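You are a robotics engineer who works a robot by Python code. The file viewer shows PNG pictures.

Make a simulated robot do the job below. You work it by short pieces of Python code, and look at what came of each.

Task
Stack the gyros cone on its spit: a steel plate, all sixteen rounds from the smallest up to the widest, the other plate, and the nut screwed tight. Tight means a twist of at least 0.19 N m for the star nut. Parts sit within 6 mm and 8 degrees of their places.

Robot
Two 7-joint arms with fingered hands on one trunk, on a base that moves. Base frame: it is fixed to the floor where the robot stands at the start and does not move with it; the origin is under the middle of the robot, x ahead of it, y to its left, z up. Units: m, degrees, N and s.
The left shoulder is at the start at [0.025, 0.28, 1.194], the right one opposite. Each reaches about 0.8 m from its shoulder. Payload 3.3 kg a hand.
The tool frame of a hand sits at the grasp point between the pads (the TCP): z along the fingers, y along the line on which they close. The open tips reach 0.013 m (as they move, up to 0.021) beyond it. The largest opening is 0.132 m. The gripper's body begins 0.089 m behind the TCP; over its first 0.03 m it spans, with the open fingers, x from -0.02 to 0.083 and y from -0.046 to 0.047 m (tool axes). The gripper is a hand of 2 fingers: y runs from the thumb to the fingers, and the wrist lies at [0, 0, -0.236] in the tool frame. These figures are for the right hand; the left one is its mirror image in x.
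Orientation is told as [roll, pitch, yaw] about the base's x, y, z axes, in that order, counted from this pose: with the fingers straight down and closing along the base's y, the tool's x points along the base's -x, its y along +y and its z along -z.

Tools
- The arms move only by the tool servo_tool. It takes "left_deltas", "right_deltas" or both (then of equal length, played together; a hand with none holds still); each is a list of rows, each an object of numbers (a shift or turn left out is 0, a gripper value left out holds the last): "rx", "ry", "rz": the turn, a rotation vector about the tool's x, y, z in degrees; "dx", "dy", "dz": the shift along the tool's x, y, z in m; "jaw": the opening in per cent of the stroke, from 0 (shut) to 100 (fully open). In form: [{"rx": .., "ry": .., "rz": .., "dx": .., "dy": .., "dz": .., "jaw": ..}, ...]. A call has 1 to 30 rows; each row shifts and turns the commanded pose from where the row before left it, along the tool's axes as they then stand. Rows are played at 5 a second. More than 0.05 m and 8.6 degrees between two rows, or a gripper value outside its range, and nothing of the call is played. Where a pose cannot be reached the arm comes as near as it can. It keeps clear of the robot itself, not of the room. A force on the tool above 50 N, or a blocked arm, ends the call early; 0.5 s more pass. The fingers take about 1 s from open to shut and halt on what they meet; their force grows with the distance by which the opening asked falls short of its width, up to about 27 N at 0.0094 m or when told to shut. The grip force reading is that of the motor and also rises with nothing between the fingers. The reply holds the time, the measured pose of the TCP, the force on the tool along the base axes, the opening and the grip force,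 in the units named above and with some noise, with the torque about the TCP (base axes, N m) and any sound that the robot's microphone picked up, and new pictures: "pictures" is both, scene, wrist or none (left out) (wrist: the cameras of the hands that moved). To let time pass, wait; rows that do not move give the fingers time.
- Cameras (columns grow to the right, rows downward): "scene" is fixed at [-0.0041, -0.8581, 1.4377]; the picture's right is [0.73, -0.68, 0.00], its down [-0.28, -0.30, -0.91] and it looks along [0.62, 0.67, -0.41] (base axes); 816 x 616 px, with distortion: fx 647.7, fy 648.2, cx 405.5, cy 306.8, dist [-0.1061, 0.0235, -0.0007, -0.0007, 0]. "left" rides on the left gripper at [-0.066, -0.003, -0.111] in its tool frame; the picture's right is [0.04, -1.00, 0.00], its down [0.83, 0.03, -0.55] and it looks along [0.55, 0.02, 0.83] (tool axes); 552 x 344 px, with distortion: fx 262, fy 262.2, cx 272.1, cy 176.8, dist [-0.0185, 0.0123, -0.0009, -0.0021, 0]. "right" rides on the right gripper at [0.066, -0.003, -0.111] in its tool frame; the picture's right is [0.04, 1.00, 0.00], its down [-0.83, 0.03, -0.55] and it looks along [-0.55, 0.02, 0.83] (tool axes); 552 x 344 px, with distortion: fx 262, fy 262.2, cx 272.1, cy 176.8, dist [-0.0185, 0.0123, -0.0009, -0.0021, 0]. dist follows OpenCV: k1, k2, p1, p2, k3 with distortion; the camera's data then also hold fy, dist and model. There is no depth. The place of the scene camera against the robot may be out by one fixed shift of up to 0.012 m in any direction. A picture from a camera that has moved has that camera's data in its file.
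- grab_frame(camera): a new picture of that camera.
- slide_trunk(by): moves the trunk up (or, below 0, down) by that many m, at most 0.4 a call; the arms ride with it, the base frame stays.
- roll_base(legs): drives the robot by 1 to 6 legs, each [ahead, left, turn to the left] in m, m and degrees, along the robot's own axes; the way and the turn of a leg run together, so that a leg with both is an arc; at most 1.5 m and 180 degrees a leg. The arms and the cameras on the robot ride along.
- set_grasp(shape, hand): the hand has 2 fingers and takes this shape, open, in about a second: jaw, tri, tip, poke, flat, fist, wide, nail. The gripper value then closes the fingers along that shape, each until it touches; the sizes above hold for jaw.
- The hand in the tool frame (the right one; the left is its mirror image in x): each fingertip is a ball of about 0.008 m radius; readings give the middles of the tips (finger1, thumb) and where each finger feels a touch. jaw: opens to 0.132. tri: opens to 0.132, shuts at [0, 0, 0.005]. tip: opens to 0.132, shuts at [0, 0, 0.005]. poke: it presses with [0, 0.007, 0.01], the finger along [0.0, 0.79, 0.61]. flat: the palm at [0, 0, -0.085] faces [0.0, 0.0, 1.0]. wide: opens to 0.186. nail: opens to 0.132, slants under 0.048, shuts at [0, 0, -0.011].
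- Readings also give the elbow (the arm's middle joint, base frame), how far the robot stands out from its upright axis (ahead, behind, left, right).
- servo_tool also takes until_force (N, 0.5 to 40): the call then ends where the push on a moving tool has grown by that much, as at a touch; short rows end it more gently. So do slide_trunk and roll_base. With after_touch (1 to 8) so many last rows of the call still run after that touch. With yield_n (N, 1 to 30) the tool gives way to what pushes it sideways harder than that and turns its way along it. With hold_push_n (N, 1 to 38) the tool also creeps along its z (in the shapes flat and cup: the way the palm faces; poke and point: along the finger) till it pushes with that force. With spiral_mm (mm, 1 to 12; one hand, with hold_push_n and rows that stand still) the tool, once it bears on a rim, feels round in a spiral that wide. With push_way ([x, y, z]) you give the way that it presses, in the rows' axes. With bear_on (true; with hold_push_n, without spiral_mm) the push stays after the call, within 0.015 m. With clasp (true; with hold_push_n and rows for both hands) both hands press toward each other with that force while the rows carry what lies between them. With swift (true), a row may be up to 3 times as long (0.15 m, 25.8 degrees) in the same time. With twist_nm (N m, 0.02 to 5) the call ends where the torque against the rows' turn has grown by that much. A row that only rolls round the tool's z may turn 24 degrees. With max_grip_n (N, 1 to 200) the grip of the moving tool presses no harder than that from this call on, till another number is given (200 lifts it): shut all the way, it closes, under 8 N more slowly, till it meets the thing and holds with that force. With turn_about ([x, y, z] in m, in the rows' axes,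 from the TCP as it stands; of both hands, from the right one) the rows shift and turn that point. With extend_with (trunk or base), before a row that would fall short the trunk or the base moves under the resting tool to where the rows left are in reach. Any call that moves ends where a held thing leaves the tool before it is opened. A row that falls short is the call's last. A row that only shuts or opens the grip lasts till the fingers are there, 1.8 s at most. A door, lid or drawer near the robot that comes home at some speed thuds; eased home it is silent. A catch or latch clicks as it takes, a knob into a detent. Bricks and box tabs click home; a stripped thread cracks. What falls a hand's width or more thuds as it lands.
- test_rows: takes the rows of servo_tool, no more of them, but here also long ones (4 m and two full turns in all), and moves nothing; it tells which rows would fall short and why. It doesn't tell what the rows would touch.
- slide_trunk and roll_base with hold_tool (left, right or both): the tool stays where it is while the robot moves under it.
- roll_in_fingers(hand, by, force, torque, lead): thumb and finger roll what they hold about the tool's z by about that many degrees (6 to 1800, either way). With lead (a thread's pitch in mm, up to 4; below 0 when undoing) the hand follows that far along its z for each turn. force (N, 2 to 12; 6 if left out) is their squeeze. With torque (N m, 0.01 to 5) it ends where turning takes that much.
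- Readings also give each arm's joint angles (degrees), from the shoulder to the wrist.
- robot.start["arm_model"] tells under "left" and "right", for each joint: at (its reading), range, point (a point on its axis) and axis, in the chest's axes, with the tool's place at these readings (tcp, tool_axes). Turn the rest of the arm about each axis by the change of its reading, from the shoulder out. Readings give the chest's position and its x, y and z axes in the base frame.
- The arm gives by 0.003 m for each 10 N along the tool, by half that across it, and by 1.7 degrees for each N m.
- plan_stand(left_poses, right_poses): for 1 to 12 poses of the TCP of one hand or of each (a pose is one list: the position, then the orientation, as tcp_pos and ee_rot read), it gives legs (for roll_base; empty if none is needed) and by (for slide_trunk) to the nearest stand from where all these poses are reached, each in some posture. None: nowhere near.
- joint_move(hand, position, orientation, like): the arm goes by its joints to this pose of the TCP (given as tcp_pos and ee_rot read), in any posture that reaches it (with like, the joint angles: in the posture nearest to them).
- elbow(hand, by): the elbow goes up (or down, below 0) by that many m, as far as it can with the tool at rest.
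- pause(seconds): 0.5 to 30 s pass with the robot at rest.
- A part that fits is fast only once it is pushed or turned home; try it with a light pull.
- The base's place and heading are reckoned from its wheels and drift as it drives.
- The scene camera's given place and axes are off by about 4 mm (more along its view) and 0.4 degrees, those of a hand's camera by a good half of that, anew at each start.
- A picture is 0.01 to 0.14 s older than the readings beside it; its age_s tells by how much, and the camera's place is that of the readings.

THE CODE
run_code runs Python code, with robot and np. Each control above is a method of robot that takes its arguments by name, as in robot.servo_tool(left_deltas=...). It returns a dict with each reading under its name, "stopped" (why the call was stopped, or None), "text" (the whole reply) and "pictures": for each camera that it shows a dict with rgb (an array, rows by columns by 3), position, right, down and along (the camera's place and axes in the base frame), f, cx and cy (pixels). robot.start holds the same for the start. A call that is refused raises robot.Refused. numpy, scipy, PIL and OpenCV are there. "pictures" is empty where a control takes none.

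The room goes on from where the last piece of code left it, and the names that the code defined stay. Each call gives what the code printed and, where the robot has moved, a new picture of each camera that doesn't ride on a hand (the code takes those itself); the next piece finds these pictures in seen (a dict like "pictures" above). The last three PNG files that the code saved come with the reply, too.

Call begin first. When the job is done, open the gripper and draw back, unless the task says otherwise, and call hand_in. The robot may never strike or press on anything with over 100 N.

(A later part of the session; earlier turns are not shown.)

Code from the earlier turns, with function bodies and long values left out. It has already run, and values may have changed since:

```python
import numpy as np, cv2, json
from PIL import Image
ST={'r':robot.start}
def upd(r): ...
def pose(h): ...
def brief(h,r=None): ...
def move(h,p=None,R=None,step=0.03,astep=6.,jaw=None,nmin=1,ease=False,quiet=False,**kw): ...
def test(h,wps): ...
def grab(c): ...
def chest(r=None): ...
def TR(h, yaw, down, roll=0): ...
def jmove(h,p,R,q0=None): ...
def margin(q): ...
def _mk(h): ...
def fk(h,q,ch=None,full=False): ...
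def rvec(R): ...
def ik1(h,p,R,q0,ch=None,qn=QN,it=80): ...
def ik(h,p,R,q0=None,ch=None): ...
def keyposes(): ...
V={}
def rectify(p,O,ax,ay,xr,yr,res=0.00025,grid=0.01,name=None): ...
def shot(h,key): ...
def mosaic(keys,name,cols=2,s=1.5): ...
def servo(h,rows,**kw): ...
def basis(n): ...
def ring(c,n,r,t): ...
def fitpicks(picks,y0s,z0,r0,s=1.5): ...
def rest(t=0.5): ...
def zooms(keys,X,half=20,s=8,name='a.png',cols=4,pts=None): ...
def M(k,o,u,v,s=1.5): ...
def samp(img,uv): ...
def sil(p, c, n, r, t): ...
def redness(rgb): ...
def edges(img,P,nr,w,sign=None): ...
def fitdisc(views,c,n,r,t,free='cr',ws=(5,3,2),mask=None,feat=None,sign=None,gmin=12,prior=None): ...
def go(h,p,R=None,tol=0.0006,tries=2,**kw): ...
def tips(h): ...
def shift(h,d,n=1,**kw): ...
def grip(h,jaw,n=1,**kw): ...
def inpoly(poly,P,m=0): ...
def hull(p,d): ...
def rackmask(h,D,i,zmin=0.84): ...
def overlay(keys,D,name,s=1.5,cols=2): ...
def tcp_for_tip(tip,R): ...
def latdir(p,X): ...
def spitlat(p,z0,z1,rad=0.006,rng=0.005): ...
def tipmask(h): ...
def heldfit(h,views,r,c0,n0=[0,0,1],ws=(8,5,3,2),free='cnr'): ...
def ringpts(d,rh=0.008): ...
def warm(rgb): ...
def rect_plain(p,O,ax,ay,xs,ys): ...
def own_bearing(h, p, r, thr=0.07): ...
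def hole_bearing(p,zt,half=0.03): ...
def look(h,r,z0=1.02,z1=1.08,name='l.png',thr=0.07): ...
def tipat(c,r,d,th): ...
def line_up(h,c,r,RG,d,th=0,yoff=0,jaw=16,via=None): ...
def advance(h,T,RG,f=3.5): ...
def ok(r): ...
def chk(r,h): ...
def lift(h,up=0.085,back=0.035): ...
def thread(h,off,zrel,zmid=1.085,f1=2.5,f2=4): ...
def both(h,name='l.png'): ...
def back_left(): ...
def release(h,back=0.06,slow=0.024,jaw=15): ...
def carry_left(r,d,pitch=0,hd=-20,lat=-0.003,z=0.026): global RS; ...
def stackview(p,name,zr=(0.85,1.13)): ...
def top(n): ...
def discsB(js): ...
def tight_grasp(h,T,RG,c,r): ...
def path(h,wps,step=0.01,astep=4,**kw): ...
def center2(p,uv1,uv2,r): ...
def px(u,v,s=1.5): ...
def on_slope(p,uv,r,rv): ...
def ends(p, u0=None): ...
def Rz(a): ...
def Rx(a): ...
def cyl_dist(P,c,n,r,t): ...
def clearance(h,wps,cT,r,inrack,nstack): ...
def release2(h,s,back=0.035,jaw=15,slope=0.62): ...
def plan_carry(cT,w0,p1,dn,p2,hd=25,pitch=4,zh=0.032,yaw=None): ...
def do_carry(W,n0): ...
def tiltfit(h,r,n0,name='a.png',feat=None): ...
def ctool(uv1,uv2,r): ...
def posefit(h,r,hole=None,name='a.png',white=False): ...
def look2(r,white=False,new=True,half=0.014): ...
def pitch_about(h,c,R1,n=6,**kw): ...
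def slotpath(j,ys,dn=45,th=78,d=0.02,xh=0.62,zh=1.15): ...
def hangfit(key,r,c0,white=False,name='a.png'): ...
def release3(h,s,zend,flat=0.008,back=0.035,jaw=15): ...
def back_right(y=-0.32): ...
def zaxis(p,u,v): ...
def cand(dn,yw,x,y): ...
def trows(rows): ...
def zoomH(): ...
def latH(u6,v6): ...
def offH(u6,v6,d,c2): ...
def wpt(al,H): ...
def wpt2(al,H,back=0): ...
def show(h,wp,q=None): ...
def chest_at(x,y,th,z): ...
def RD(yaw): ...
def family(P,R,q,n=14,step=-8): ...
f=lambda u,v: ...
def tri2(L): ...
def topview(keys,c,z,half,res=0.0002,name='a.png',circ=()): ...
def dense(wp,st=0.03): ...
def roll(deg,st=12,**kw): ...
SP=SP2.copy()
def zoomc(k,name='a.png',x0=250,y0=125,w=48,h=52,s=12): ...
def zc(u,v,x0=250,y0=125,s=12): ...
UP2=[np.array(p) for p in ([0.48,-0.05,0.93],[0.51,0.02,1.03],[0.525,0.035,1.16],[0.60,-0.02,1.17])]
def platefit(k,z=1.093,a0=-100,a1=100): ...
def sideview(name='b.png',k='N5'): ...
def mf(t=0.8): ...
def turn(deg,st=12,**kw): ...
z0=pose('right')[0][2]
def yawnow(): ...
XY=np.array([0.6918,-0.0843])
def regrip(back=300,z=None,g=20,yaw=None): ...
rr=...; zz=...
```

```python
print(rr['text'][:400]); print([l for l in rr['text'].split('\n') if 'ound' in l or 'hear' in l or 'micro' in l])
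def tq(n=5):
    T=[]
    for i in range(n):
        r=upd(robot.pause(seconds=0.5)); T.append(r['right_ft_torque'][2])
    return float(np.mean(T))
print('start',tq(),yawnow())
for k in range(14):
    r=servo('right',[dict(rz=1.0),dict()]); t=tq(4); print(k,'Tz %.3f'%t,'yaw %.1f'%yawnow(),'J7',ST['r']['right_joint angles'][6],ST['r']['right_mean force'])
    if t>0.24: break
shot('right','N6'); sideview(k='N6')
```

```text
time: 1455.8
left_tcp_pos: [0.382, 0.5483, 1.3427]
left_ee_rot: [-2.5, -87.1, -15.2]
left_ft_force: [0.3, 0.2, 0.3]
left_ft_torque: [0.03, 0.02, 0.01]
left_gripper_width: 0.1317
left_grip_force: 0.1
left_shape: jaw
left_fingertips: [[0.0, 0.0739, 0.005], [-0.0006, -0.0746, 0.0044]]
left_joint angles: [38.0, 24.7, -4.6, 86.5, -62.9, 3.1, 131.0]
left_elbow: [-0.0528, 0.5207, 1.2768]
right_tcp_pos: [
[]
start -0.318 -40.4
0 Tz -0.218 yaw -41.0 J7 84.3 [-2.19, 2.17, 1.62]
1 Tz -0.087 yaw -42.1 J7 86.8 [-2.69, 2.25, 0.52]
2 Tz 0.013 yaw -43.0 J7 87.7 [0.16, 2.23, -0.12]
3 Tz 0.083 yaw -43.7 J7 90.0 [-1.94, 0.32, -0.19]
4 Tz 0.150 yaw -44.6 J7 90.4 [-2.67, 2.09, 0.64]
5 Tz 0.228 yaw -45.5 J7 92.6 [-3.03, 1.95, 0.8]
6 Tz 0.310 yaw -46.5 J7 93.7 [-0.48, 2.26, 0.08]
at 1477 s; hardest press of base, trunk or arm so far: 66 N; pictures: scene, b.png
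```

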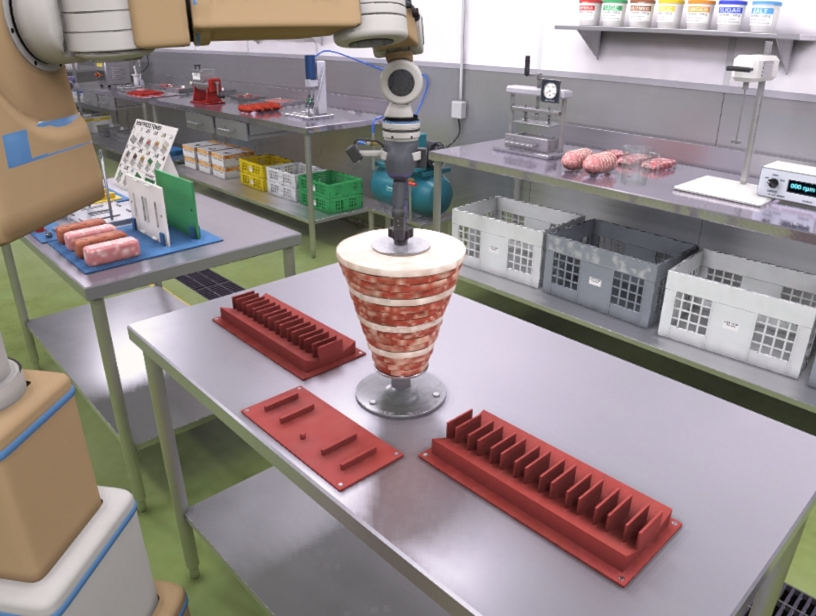

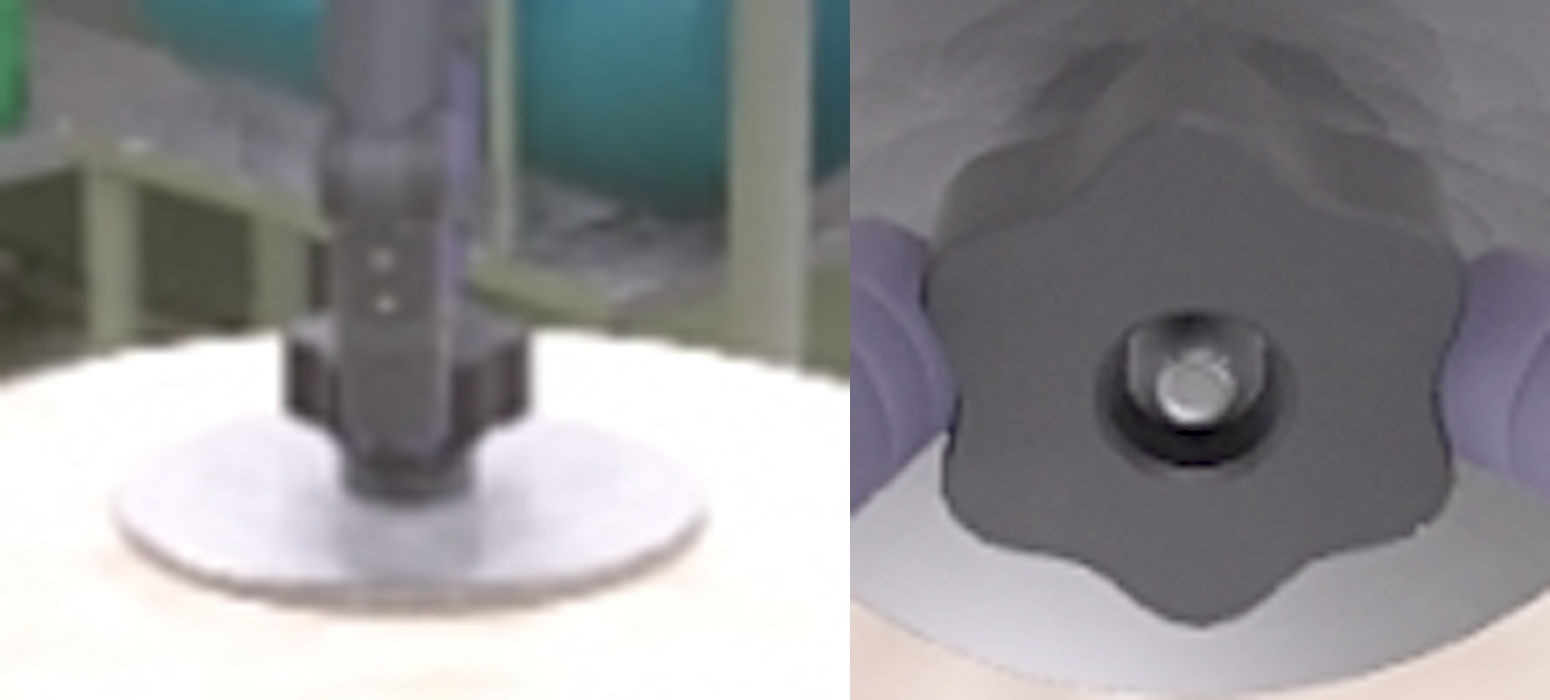

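```python
servo('right',[dict(rz=-1.8),dict(rz=-1.8),dict()]); print('Tz',tq(3))
grip('right',50,4); chk(shift('right',[0,0,0.05],5),'right'); grip('right',100,3); rest(); shot('right','N7')
S=grab('scene'); Image.fromarray(cv2.resize(np.clip((S['rgb'][205:275,355:447]/255.)**1.0*255,0,255).astype(np.uint8),None,fx=11,fy=11,interpolation=cv2.INTER_CUBIC)).save('b.png')
mosaic(['N7'],'a.png')
```

```text
Tz -0.02
right t 1481.1 p [0.6922, -0.0849, 1.1195] e [-0.5, 0.2, -43.5] F [0.4, 0.7, -0.5] T [-0.02, 0.0, -0.01] w 0.0661 g 0.0 q [98.5, 61.3, -114.0, 70.3, -76.1, 9.5, 93.0] stop None
   | left_mean force: [0.03, 0.07, -0.07]
   | right_mean force: [-0.42, 0.32, 0.51]
   | right joints allow a turn about the tool's z of: [80.0, -270.0]
   | hardest press of base, trunk or arm so far: 66 N
   | stops so far: 1
right t 1484.1 p [0.6919, -0.0856, 1.1689] e [-0.5, 0.2, -43.5] F [0.3, -0.6, -0.2] T [0.02, 0.0, 0.0] w 0.1319 g 0.1 q [109.0, 61.2, -120.9, 72.6, -79.7, 13.0, 93.9] stop None
   | left_mean force: [0.09, 0.1, 0.18]
   | right_mean force: [0.03, 0.06, 0.0]
   | right joints allow a turn about the tool's z of: [80.0, -270.0]
   | hardest press of base, trunk or arm so far: 66 N
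   | stops so far: 1
at 1485 s; hardest press of base, trunk or arm so far: 66 N; pictures: scene, b.png, a.png
```

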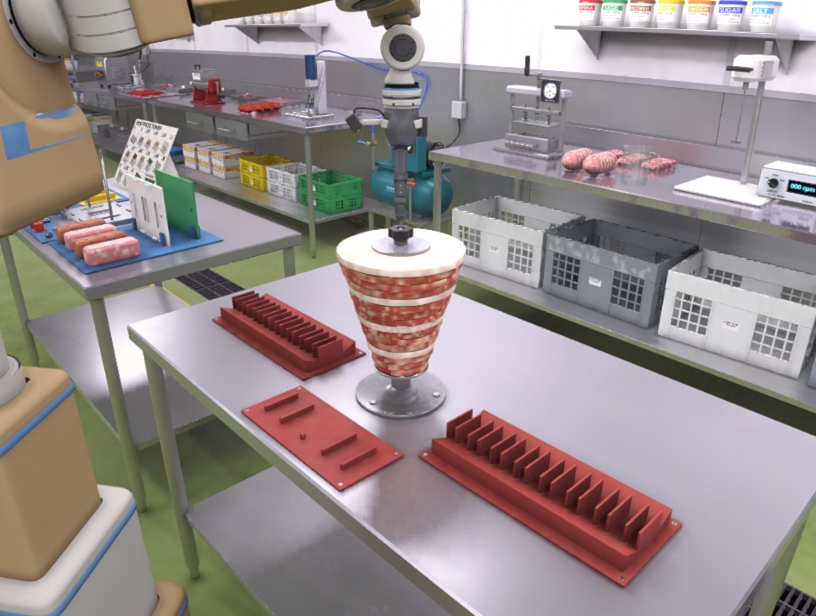

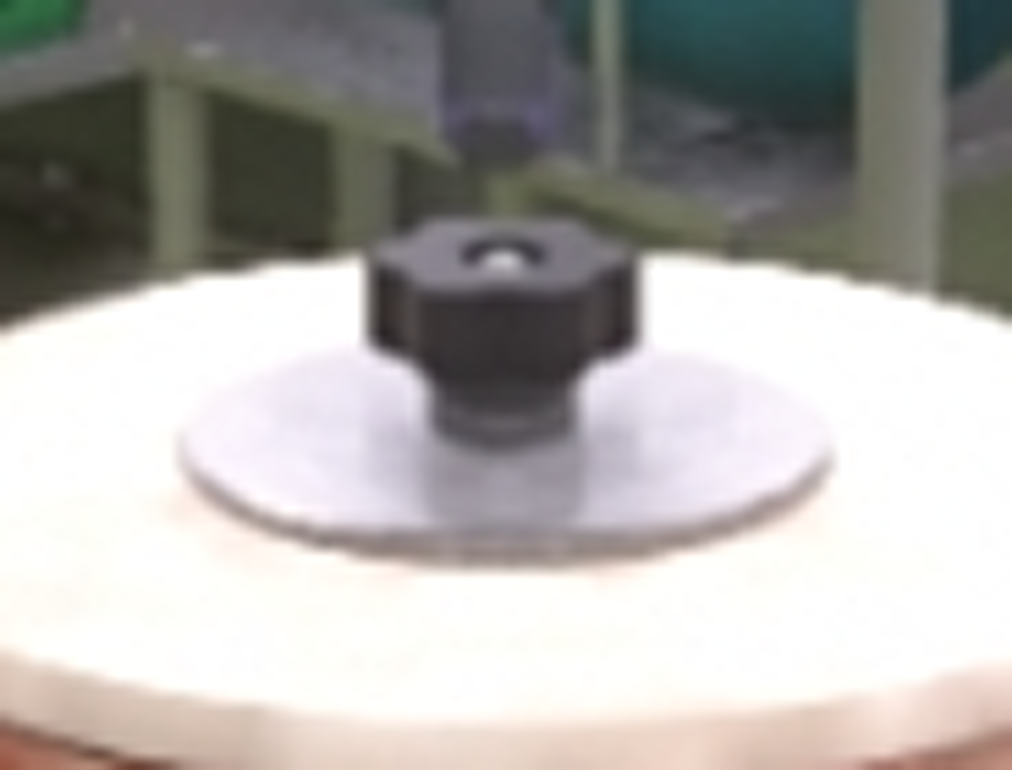

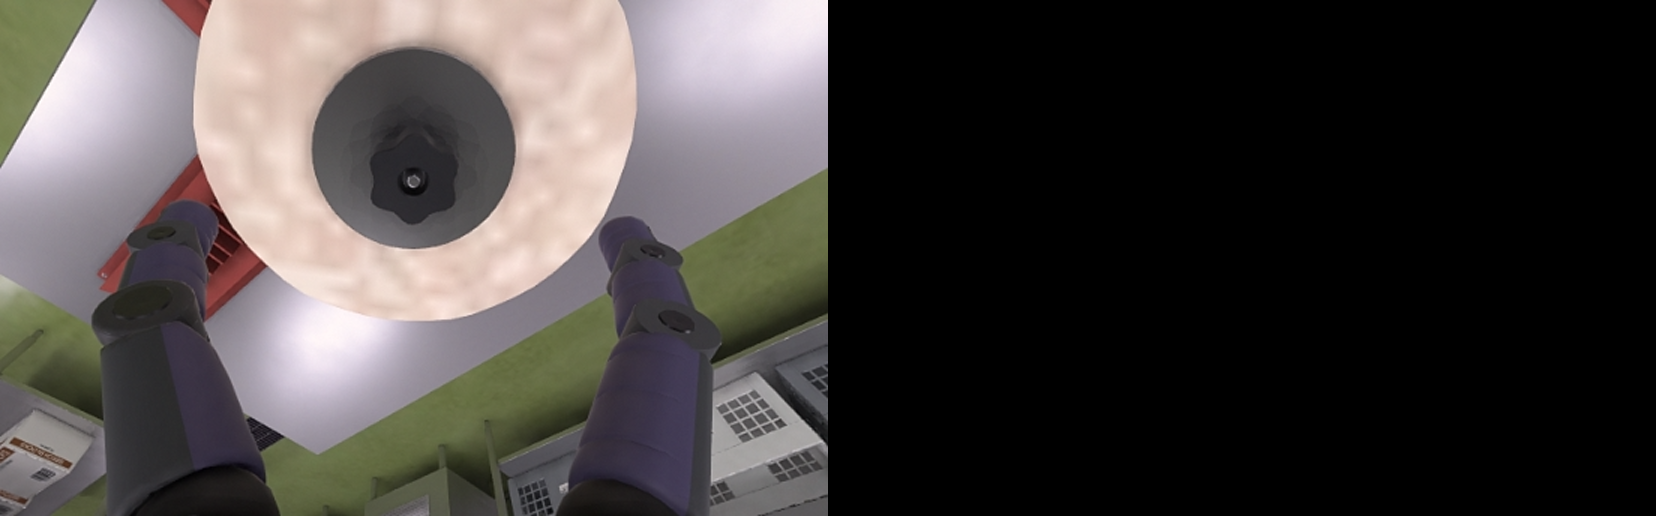

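```python
Rb=RD(-40)
chk(move('right',[0.69,-0.084,1.175],Rb,step=0.015,quiet=True,jaw=15),'right')
for p in UP2[::-1]: chk(move('right',p,Rb,step=0.018,quiet=True),'right')
chk(move('right',[0.50,-0.19,0.94],RD(-65),step=0.018),'right')
wp=[(np.array([0.53,-0.21,0.97]),TR('right',25,60,-90)),(np.array([0.54,-0.19,1.04]),TR('right',28,30,-90)),(np.array([0.555,-0.15,1.10]),TR('right',30,0,-90))]
show('right',wp)
```

```text
right t 1495.9 p [0.5036, -0.1889, 0.9399] e [0.1, 0.2, -64.9] F [0.6, 0.5, 1.1] T [0.0, -0.01, -0.02] w 0.0203 g 0.1 q [59.0, 79.8, -119.9, 102.8, -30.5, -16.4, 120.4] stop None
   | right joints allow a turn about the tool's z of: [50.0, -290.0]
   | hardest press of base, trunk or arm so far: 66 N
   | stops so far: 1
[ 0.53 -0.21  0.97] [  29.8   86.3 -120.7  108.6   33.5  -27.2   93. ] 0.0 0.0 elbow [ 0.44 -0.33  1.42]
[ 0.54 -0.19  1.04] [-24.3  73.4 -81.  102.7  81.  -14.3  66.5] 0.0 0.0 elbow [ 0.39 -0.35  1.37]
[ 0.555 -0.15   1.1  ] [-39.9  49.  -42.2  87.6  81.   16.5  60.8] 0.0 0.0 elbow [ 0.3  -0.35  1.3 ]
12 every row is in reach
at 1496 s; hardest press of base, trunk or arm so far: 66 N; pictures: scene
```

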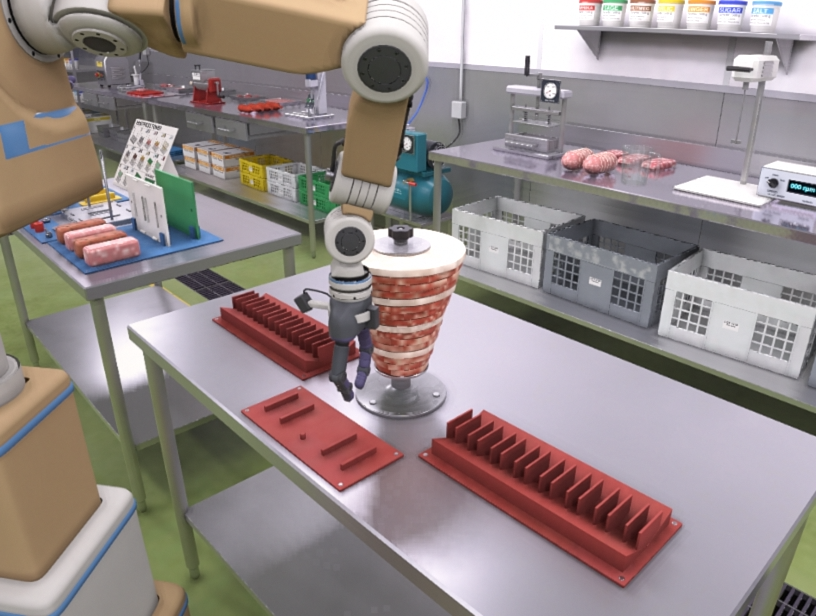

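```python
for w_ in wp: chk(move('right',*w_,step=0.015,astep=4,quiet=True),'right'); brief('right')
rest(); shot('right','F1'); v=V['F1']; print(v['position'])
l=latdir(v,SP)
im=rectify(v,np.r_[SP[:2],1.09],-l,[0,0,1],(-0.065,0.065),(-0.025,0.045),res=0.000125,grid=0)
Image.fromarray(np.clip((im/255.)**0.8*255,0,255).astype(np.uint8)).save('b.png')
Image.fromarray(cv2.resize(v['rgb'],None,fx=2,fy=2,interpolation=cv2.INTER_CUBIC)).save('a.png')
```

```text
right t 1498.2 p [0.5294, -0.2108, 0.9704] e [30.0, -0.2, -64.9] F [0.7, 0.6, -0.1] T [-0.01, 0.02, 0.02] w 0.0203 g 0.1 q [39.4, 86.2, -132.0, 109.4, 35.6, -27.7, 92.6] stop None
right t 1500.2 p [0.5378, -0.1915, 1.0393] e [59.8, 0.1, -62.0] F [-0.3, -0.5, -0.6] T [0.03, -0.03, 0.01] w 0.0203 g 0.0 q [-19.9, 73.7, -87.7, 102.7, 83.6, -15.0, 67.0] stop None
right t 1502.1 p [0.5561, -0.1493, 1.1006] e [90.2, -0.2, -59.8] F [-0.7, -1.1, -0.3] T [0.0, 0.01, 0.02] w 0.0203 g 0.0 q [-37.3, 50.6, -47.6, 86.5, 84.9, 14.4, 62.1] stop None
[ 0.4264 -0.1484  1.0977]
at 1503 s; hardest press of base, trunk or arm so far: 66 N; pictures: scene, b.png, a.png
```

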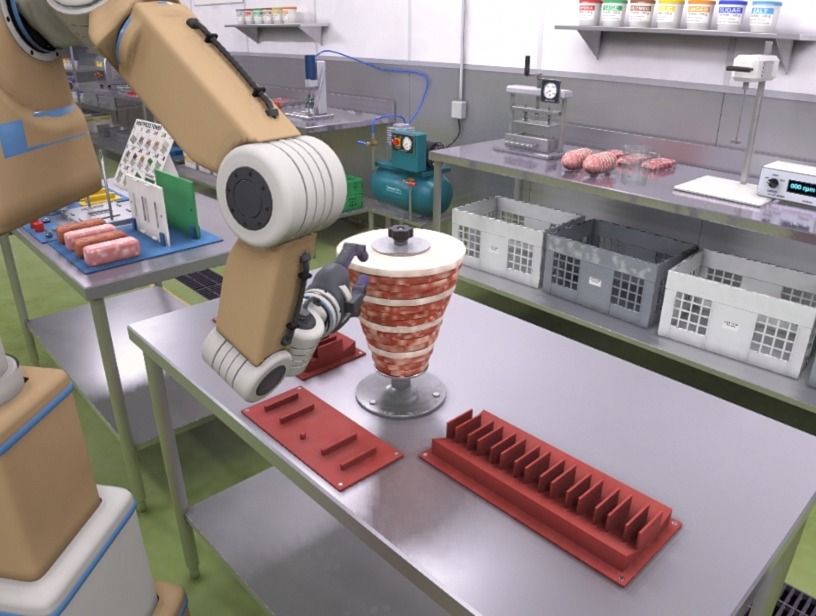

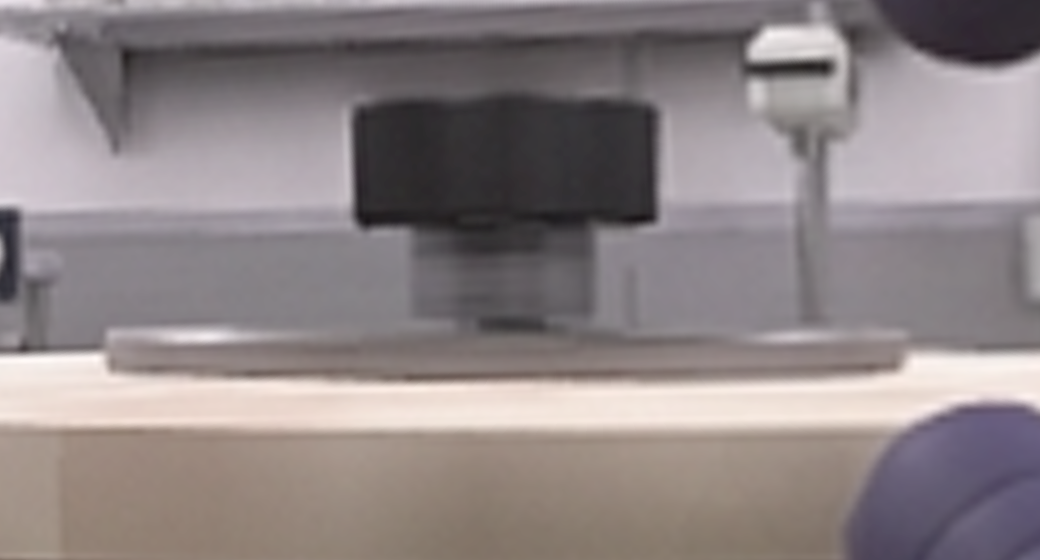

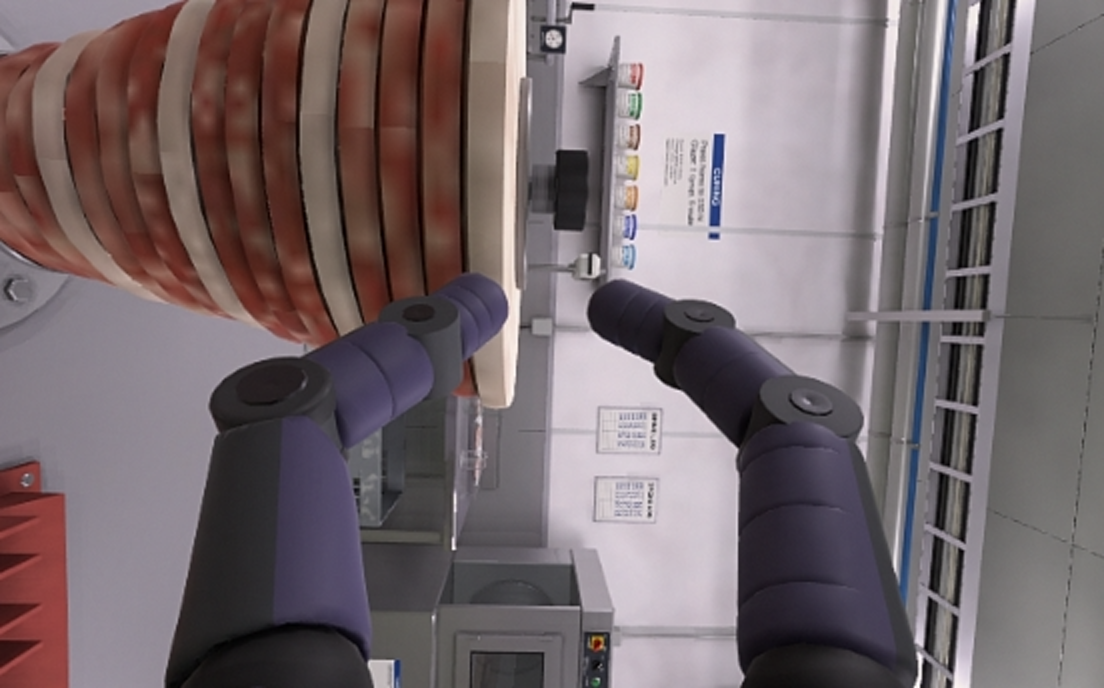

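```python
wp=[(np.array([0.52,-0.18,1.05]),TR('right',38,8,-90)),(np.array([0.49,-0.20,0.99]),TR('right',45,10,-90))]
if show('right',wp):
    for w_ in wp: chk(move('right',*w_,step=0.015,astep=4,quiet=True),'right'); brief('right')
    grip('right',100,5); rest(); shot('right','F2'); v=V['F2']; print(v['position']); l=latdir(v,SP)
    im=rectify(v,np.r_[SP[:2],0.98],-l,[0,0,1],(-0.14,0.14),(-0.15,0.16),res=0.00032,grid=0)
    Image.fromarray(np.clip((im/255.)**0.8*255,0,255).astype(np.uint8)).save('b.png')
    S=grab('scene'); Image.fromarray(cv2.resize(S['rgb'][210:425,320:485],None,fx=4,fy=4,interpolation=cv2.INTER_CUBIC)).save('a.png')
```

```text
[ 0.52 -0.18  1.05] [-40.6  48.6 -47.3  72.2  81.   22.8  72.8] 0.0 0.0 elbow [ 0.29 -0.35  1.3 ]
[ 0.49 -0.2   0.99] [-32.2  28.4 -25.7  35.   73.2  58.7  85.4] 0.0 0.0 elbow [ 0.24 -0.29  1.23]
4 every row is in reach
right t 1504.0 p [0.5189, -0.181, 1.0513] e [82.0, 0.0, -52.4] F [-1.3, 0.1, 0.4] T [-0.03, -0.02, 0.0] w 0.0203 g 0.0 q [-47.7, 44.6, -31.4, 77.2, 69.6, 30.1, 66.6] stop None
right t 1505.5 p [0.4906, -0.1972, 0.9894] e [80.2, 0.1, -45.1] F [0.8, -0.2, 0.7] T [-0.02, -0.01, 0.05] w 0.0203 g 0.1 q [-36.5, 30.2, -22.0, 44.6, 63.9, 57.8, 75.6] stop None
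right t 1507.4 p [0.4907, -0.1974, 0.9892] e [80.1, 0.1, -45.1] F [-0.5, 0.2, 0.6] T [-0.02, 0.02, -0.02] w 0.1315 g 0.1 q [-36.6, 30.3, -22.2, 44.8, 63.9, 57.5, 75.6] stop None
   | left_mean force: [-0.14, 0.07, 0.14]
   | right_mean force: [0.09, 0.02, 0.01]
   | right joints allow a turn about the tool's z of: [210.0, -270.0]
   | hardest press of base, trunk or arm so far: 66 N
   | stops so far: 1
[ 0.3655 -0.2283  1.0073]
at 1508 s; hardest press of base, trunk or arm so far: 66 N; pictures: scene, b.png, a.png
```

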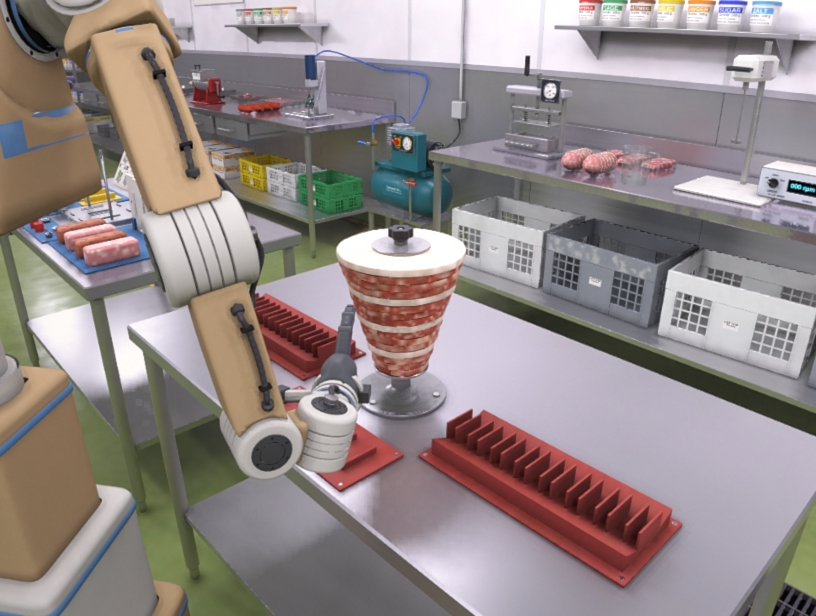

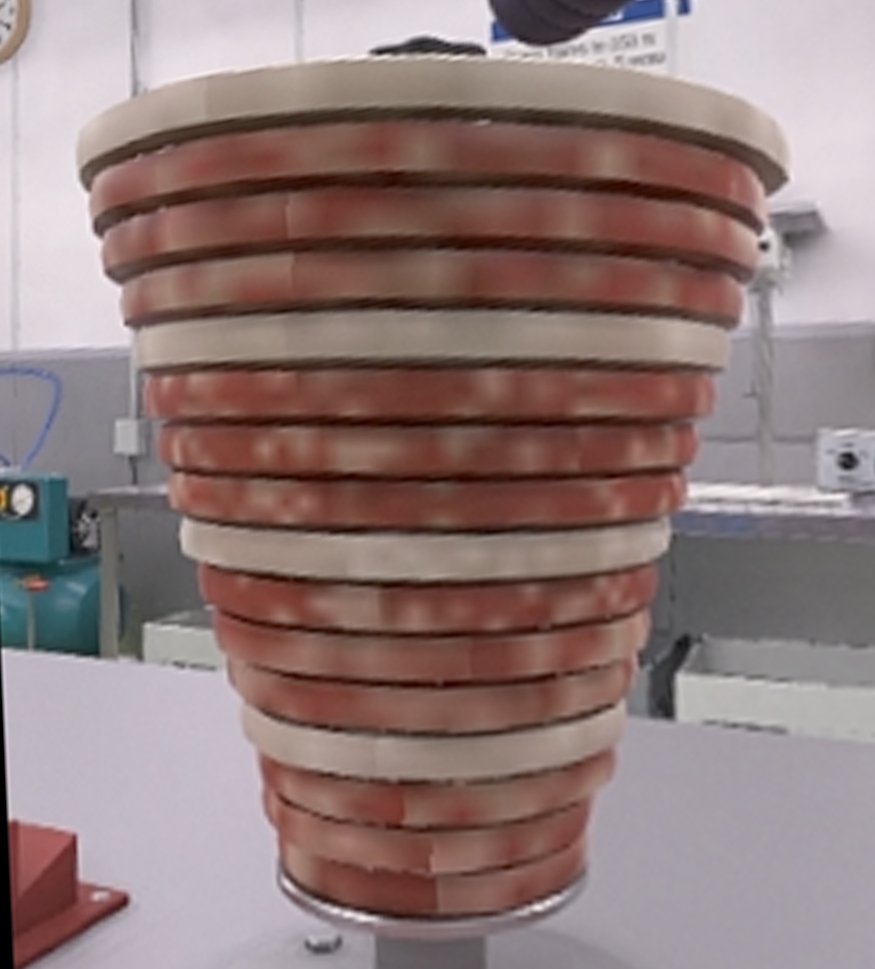

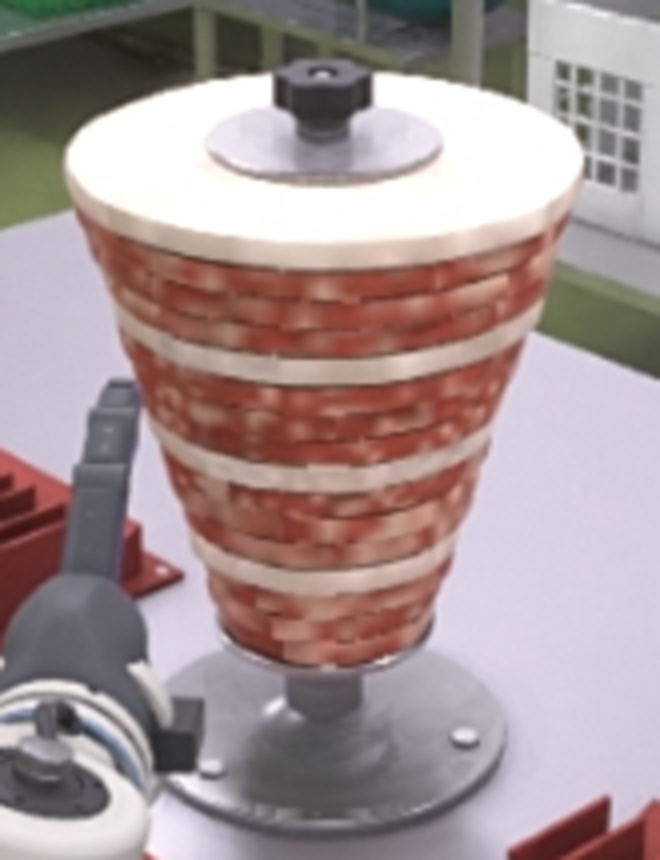

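```python
wp=[(np.array([0.45,-0.28,1.03]),TR('right',35,15,-90))]
if show('right',wp): chk(move('right',*wp[0],step=0.015,astep=4,quiet=True),'right')
rr=upd(robot.pause(seconds=3)); brief('right'); brief('left'); print(rr['text'][-250:])
```

```text
[ 0.45 -0.28  1.03] [-57.8  33.  -16.5  62.2  67.   46.6  75.4] 0.0 0.0 elbow [ 0.2  -0.36  1.31]
3 every row is in reach
right t 1512.9 p [0.4503, -0.2809, 1.0302] e [74.8, -0.1, -54.6] F [0.1, 0.3, -0.1] T [-0.04, -0.02, 0.02] w 0.1315 g 0.1 q [-56.3, 34.3, -20.8, 59.6, 71.9, 44.7, 79.1] stop None
left t 1512.9 p [0.3827, 0.5484, 1.3428] e [-2.7, -87.1, -15.0] F [0.4, 0.0, -0.2] T [0.02, 0.0, 0.01] w 0.1317 g 0.1 q [38.4, 24.7, -5.1, 85.3, -62.7, 3.4, 130.4] stop None
, 0.0789, 40.4]
stands out: [0.631, 0.286, 0.46, 0.561]
chest position: [0.0544, 0.0802, 1.4695]
chest axes: [[0.7624, 0.6471, -0.0008], [-0.6471, 0.7624, 0.0006], [0.001, 0.0001, 1.0]]
hardest press of base, trunk or arm so far: 66 N
stops so far: 1
at 1513 s; hardest press of base, trunk or arm so far: 66 N; pictures: scene
```

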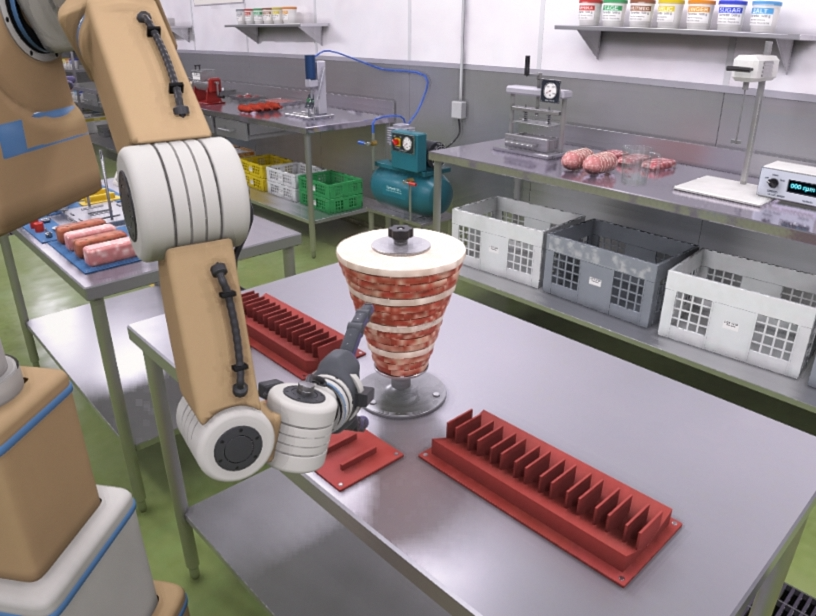

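Request:
hand_in()

```text
Handed in.
```

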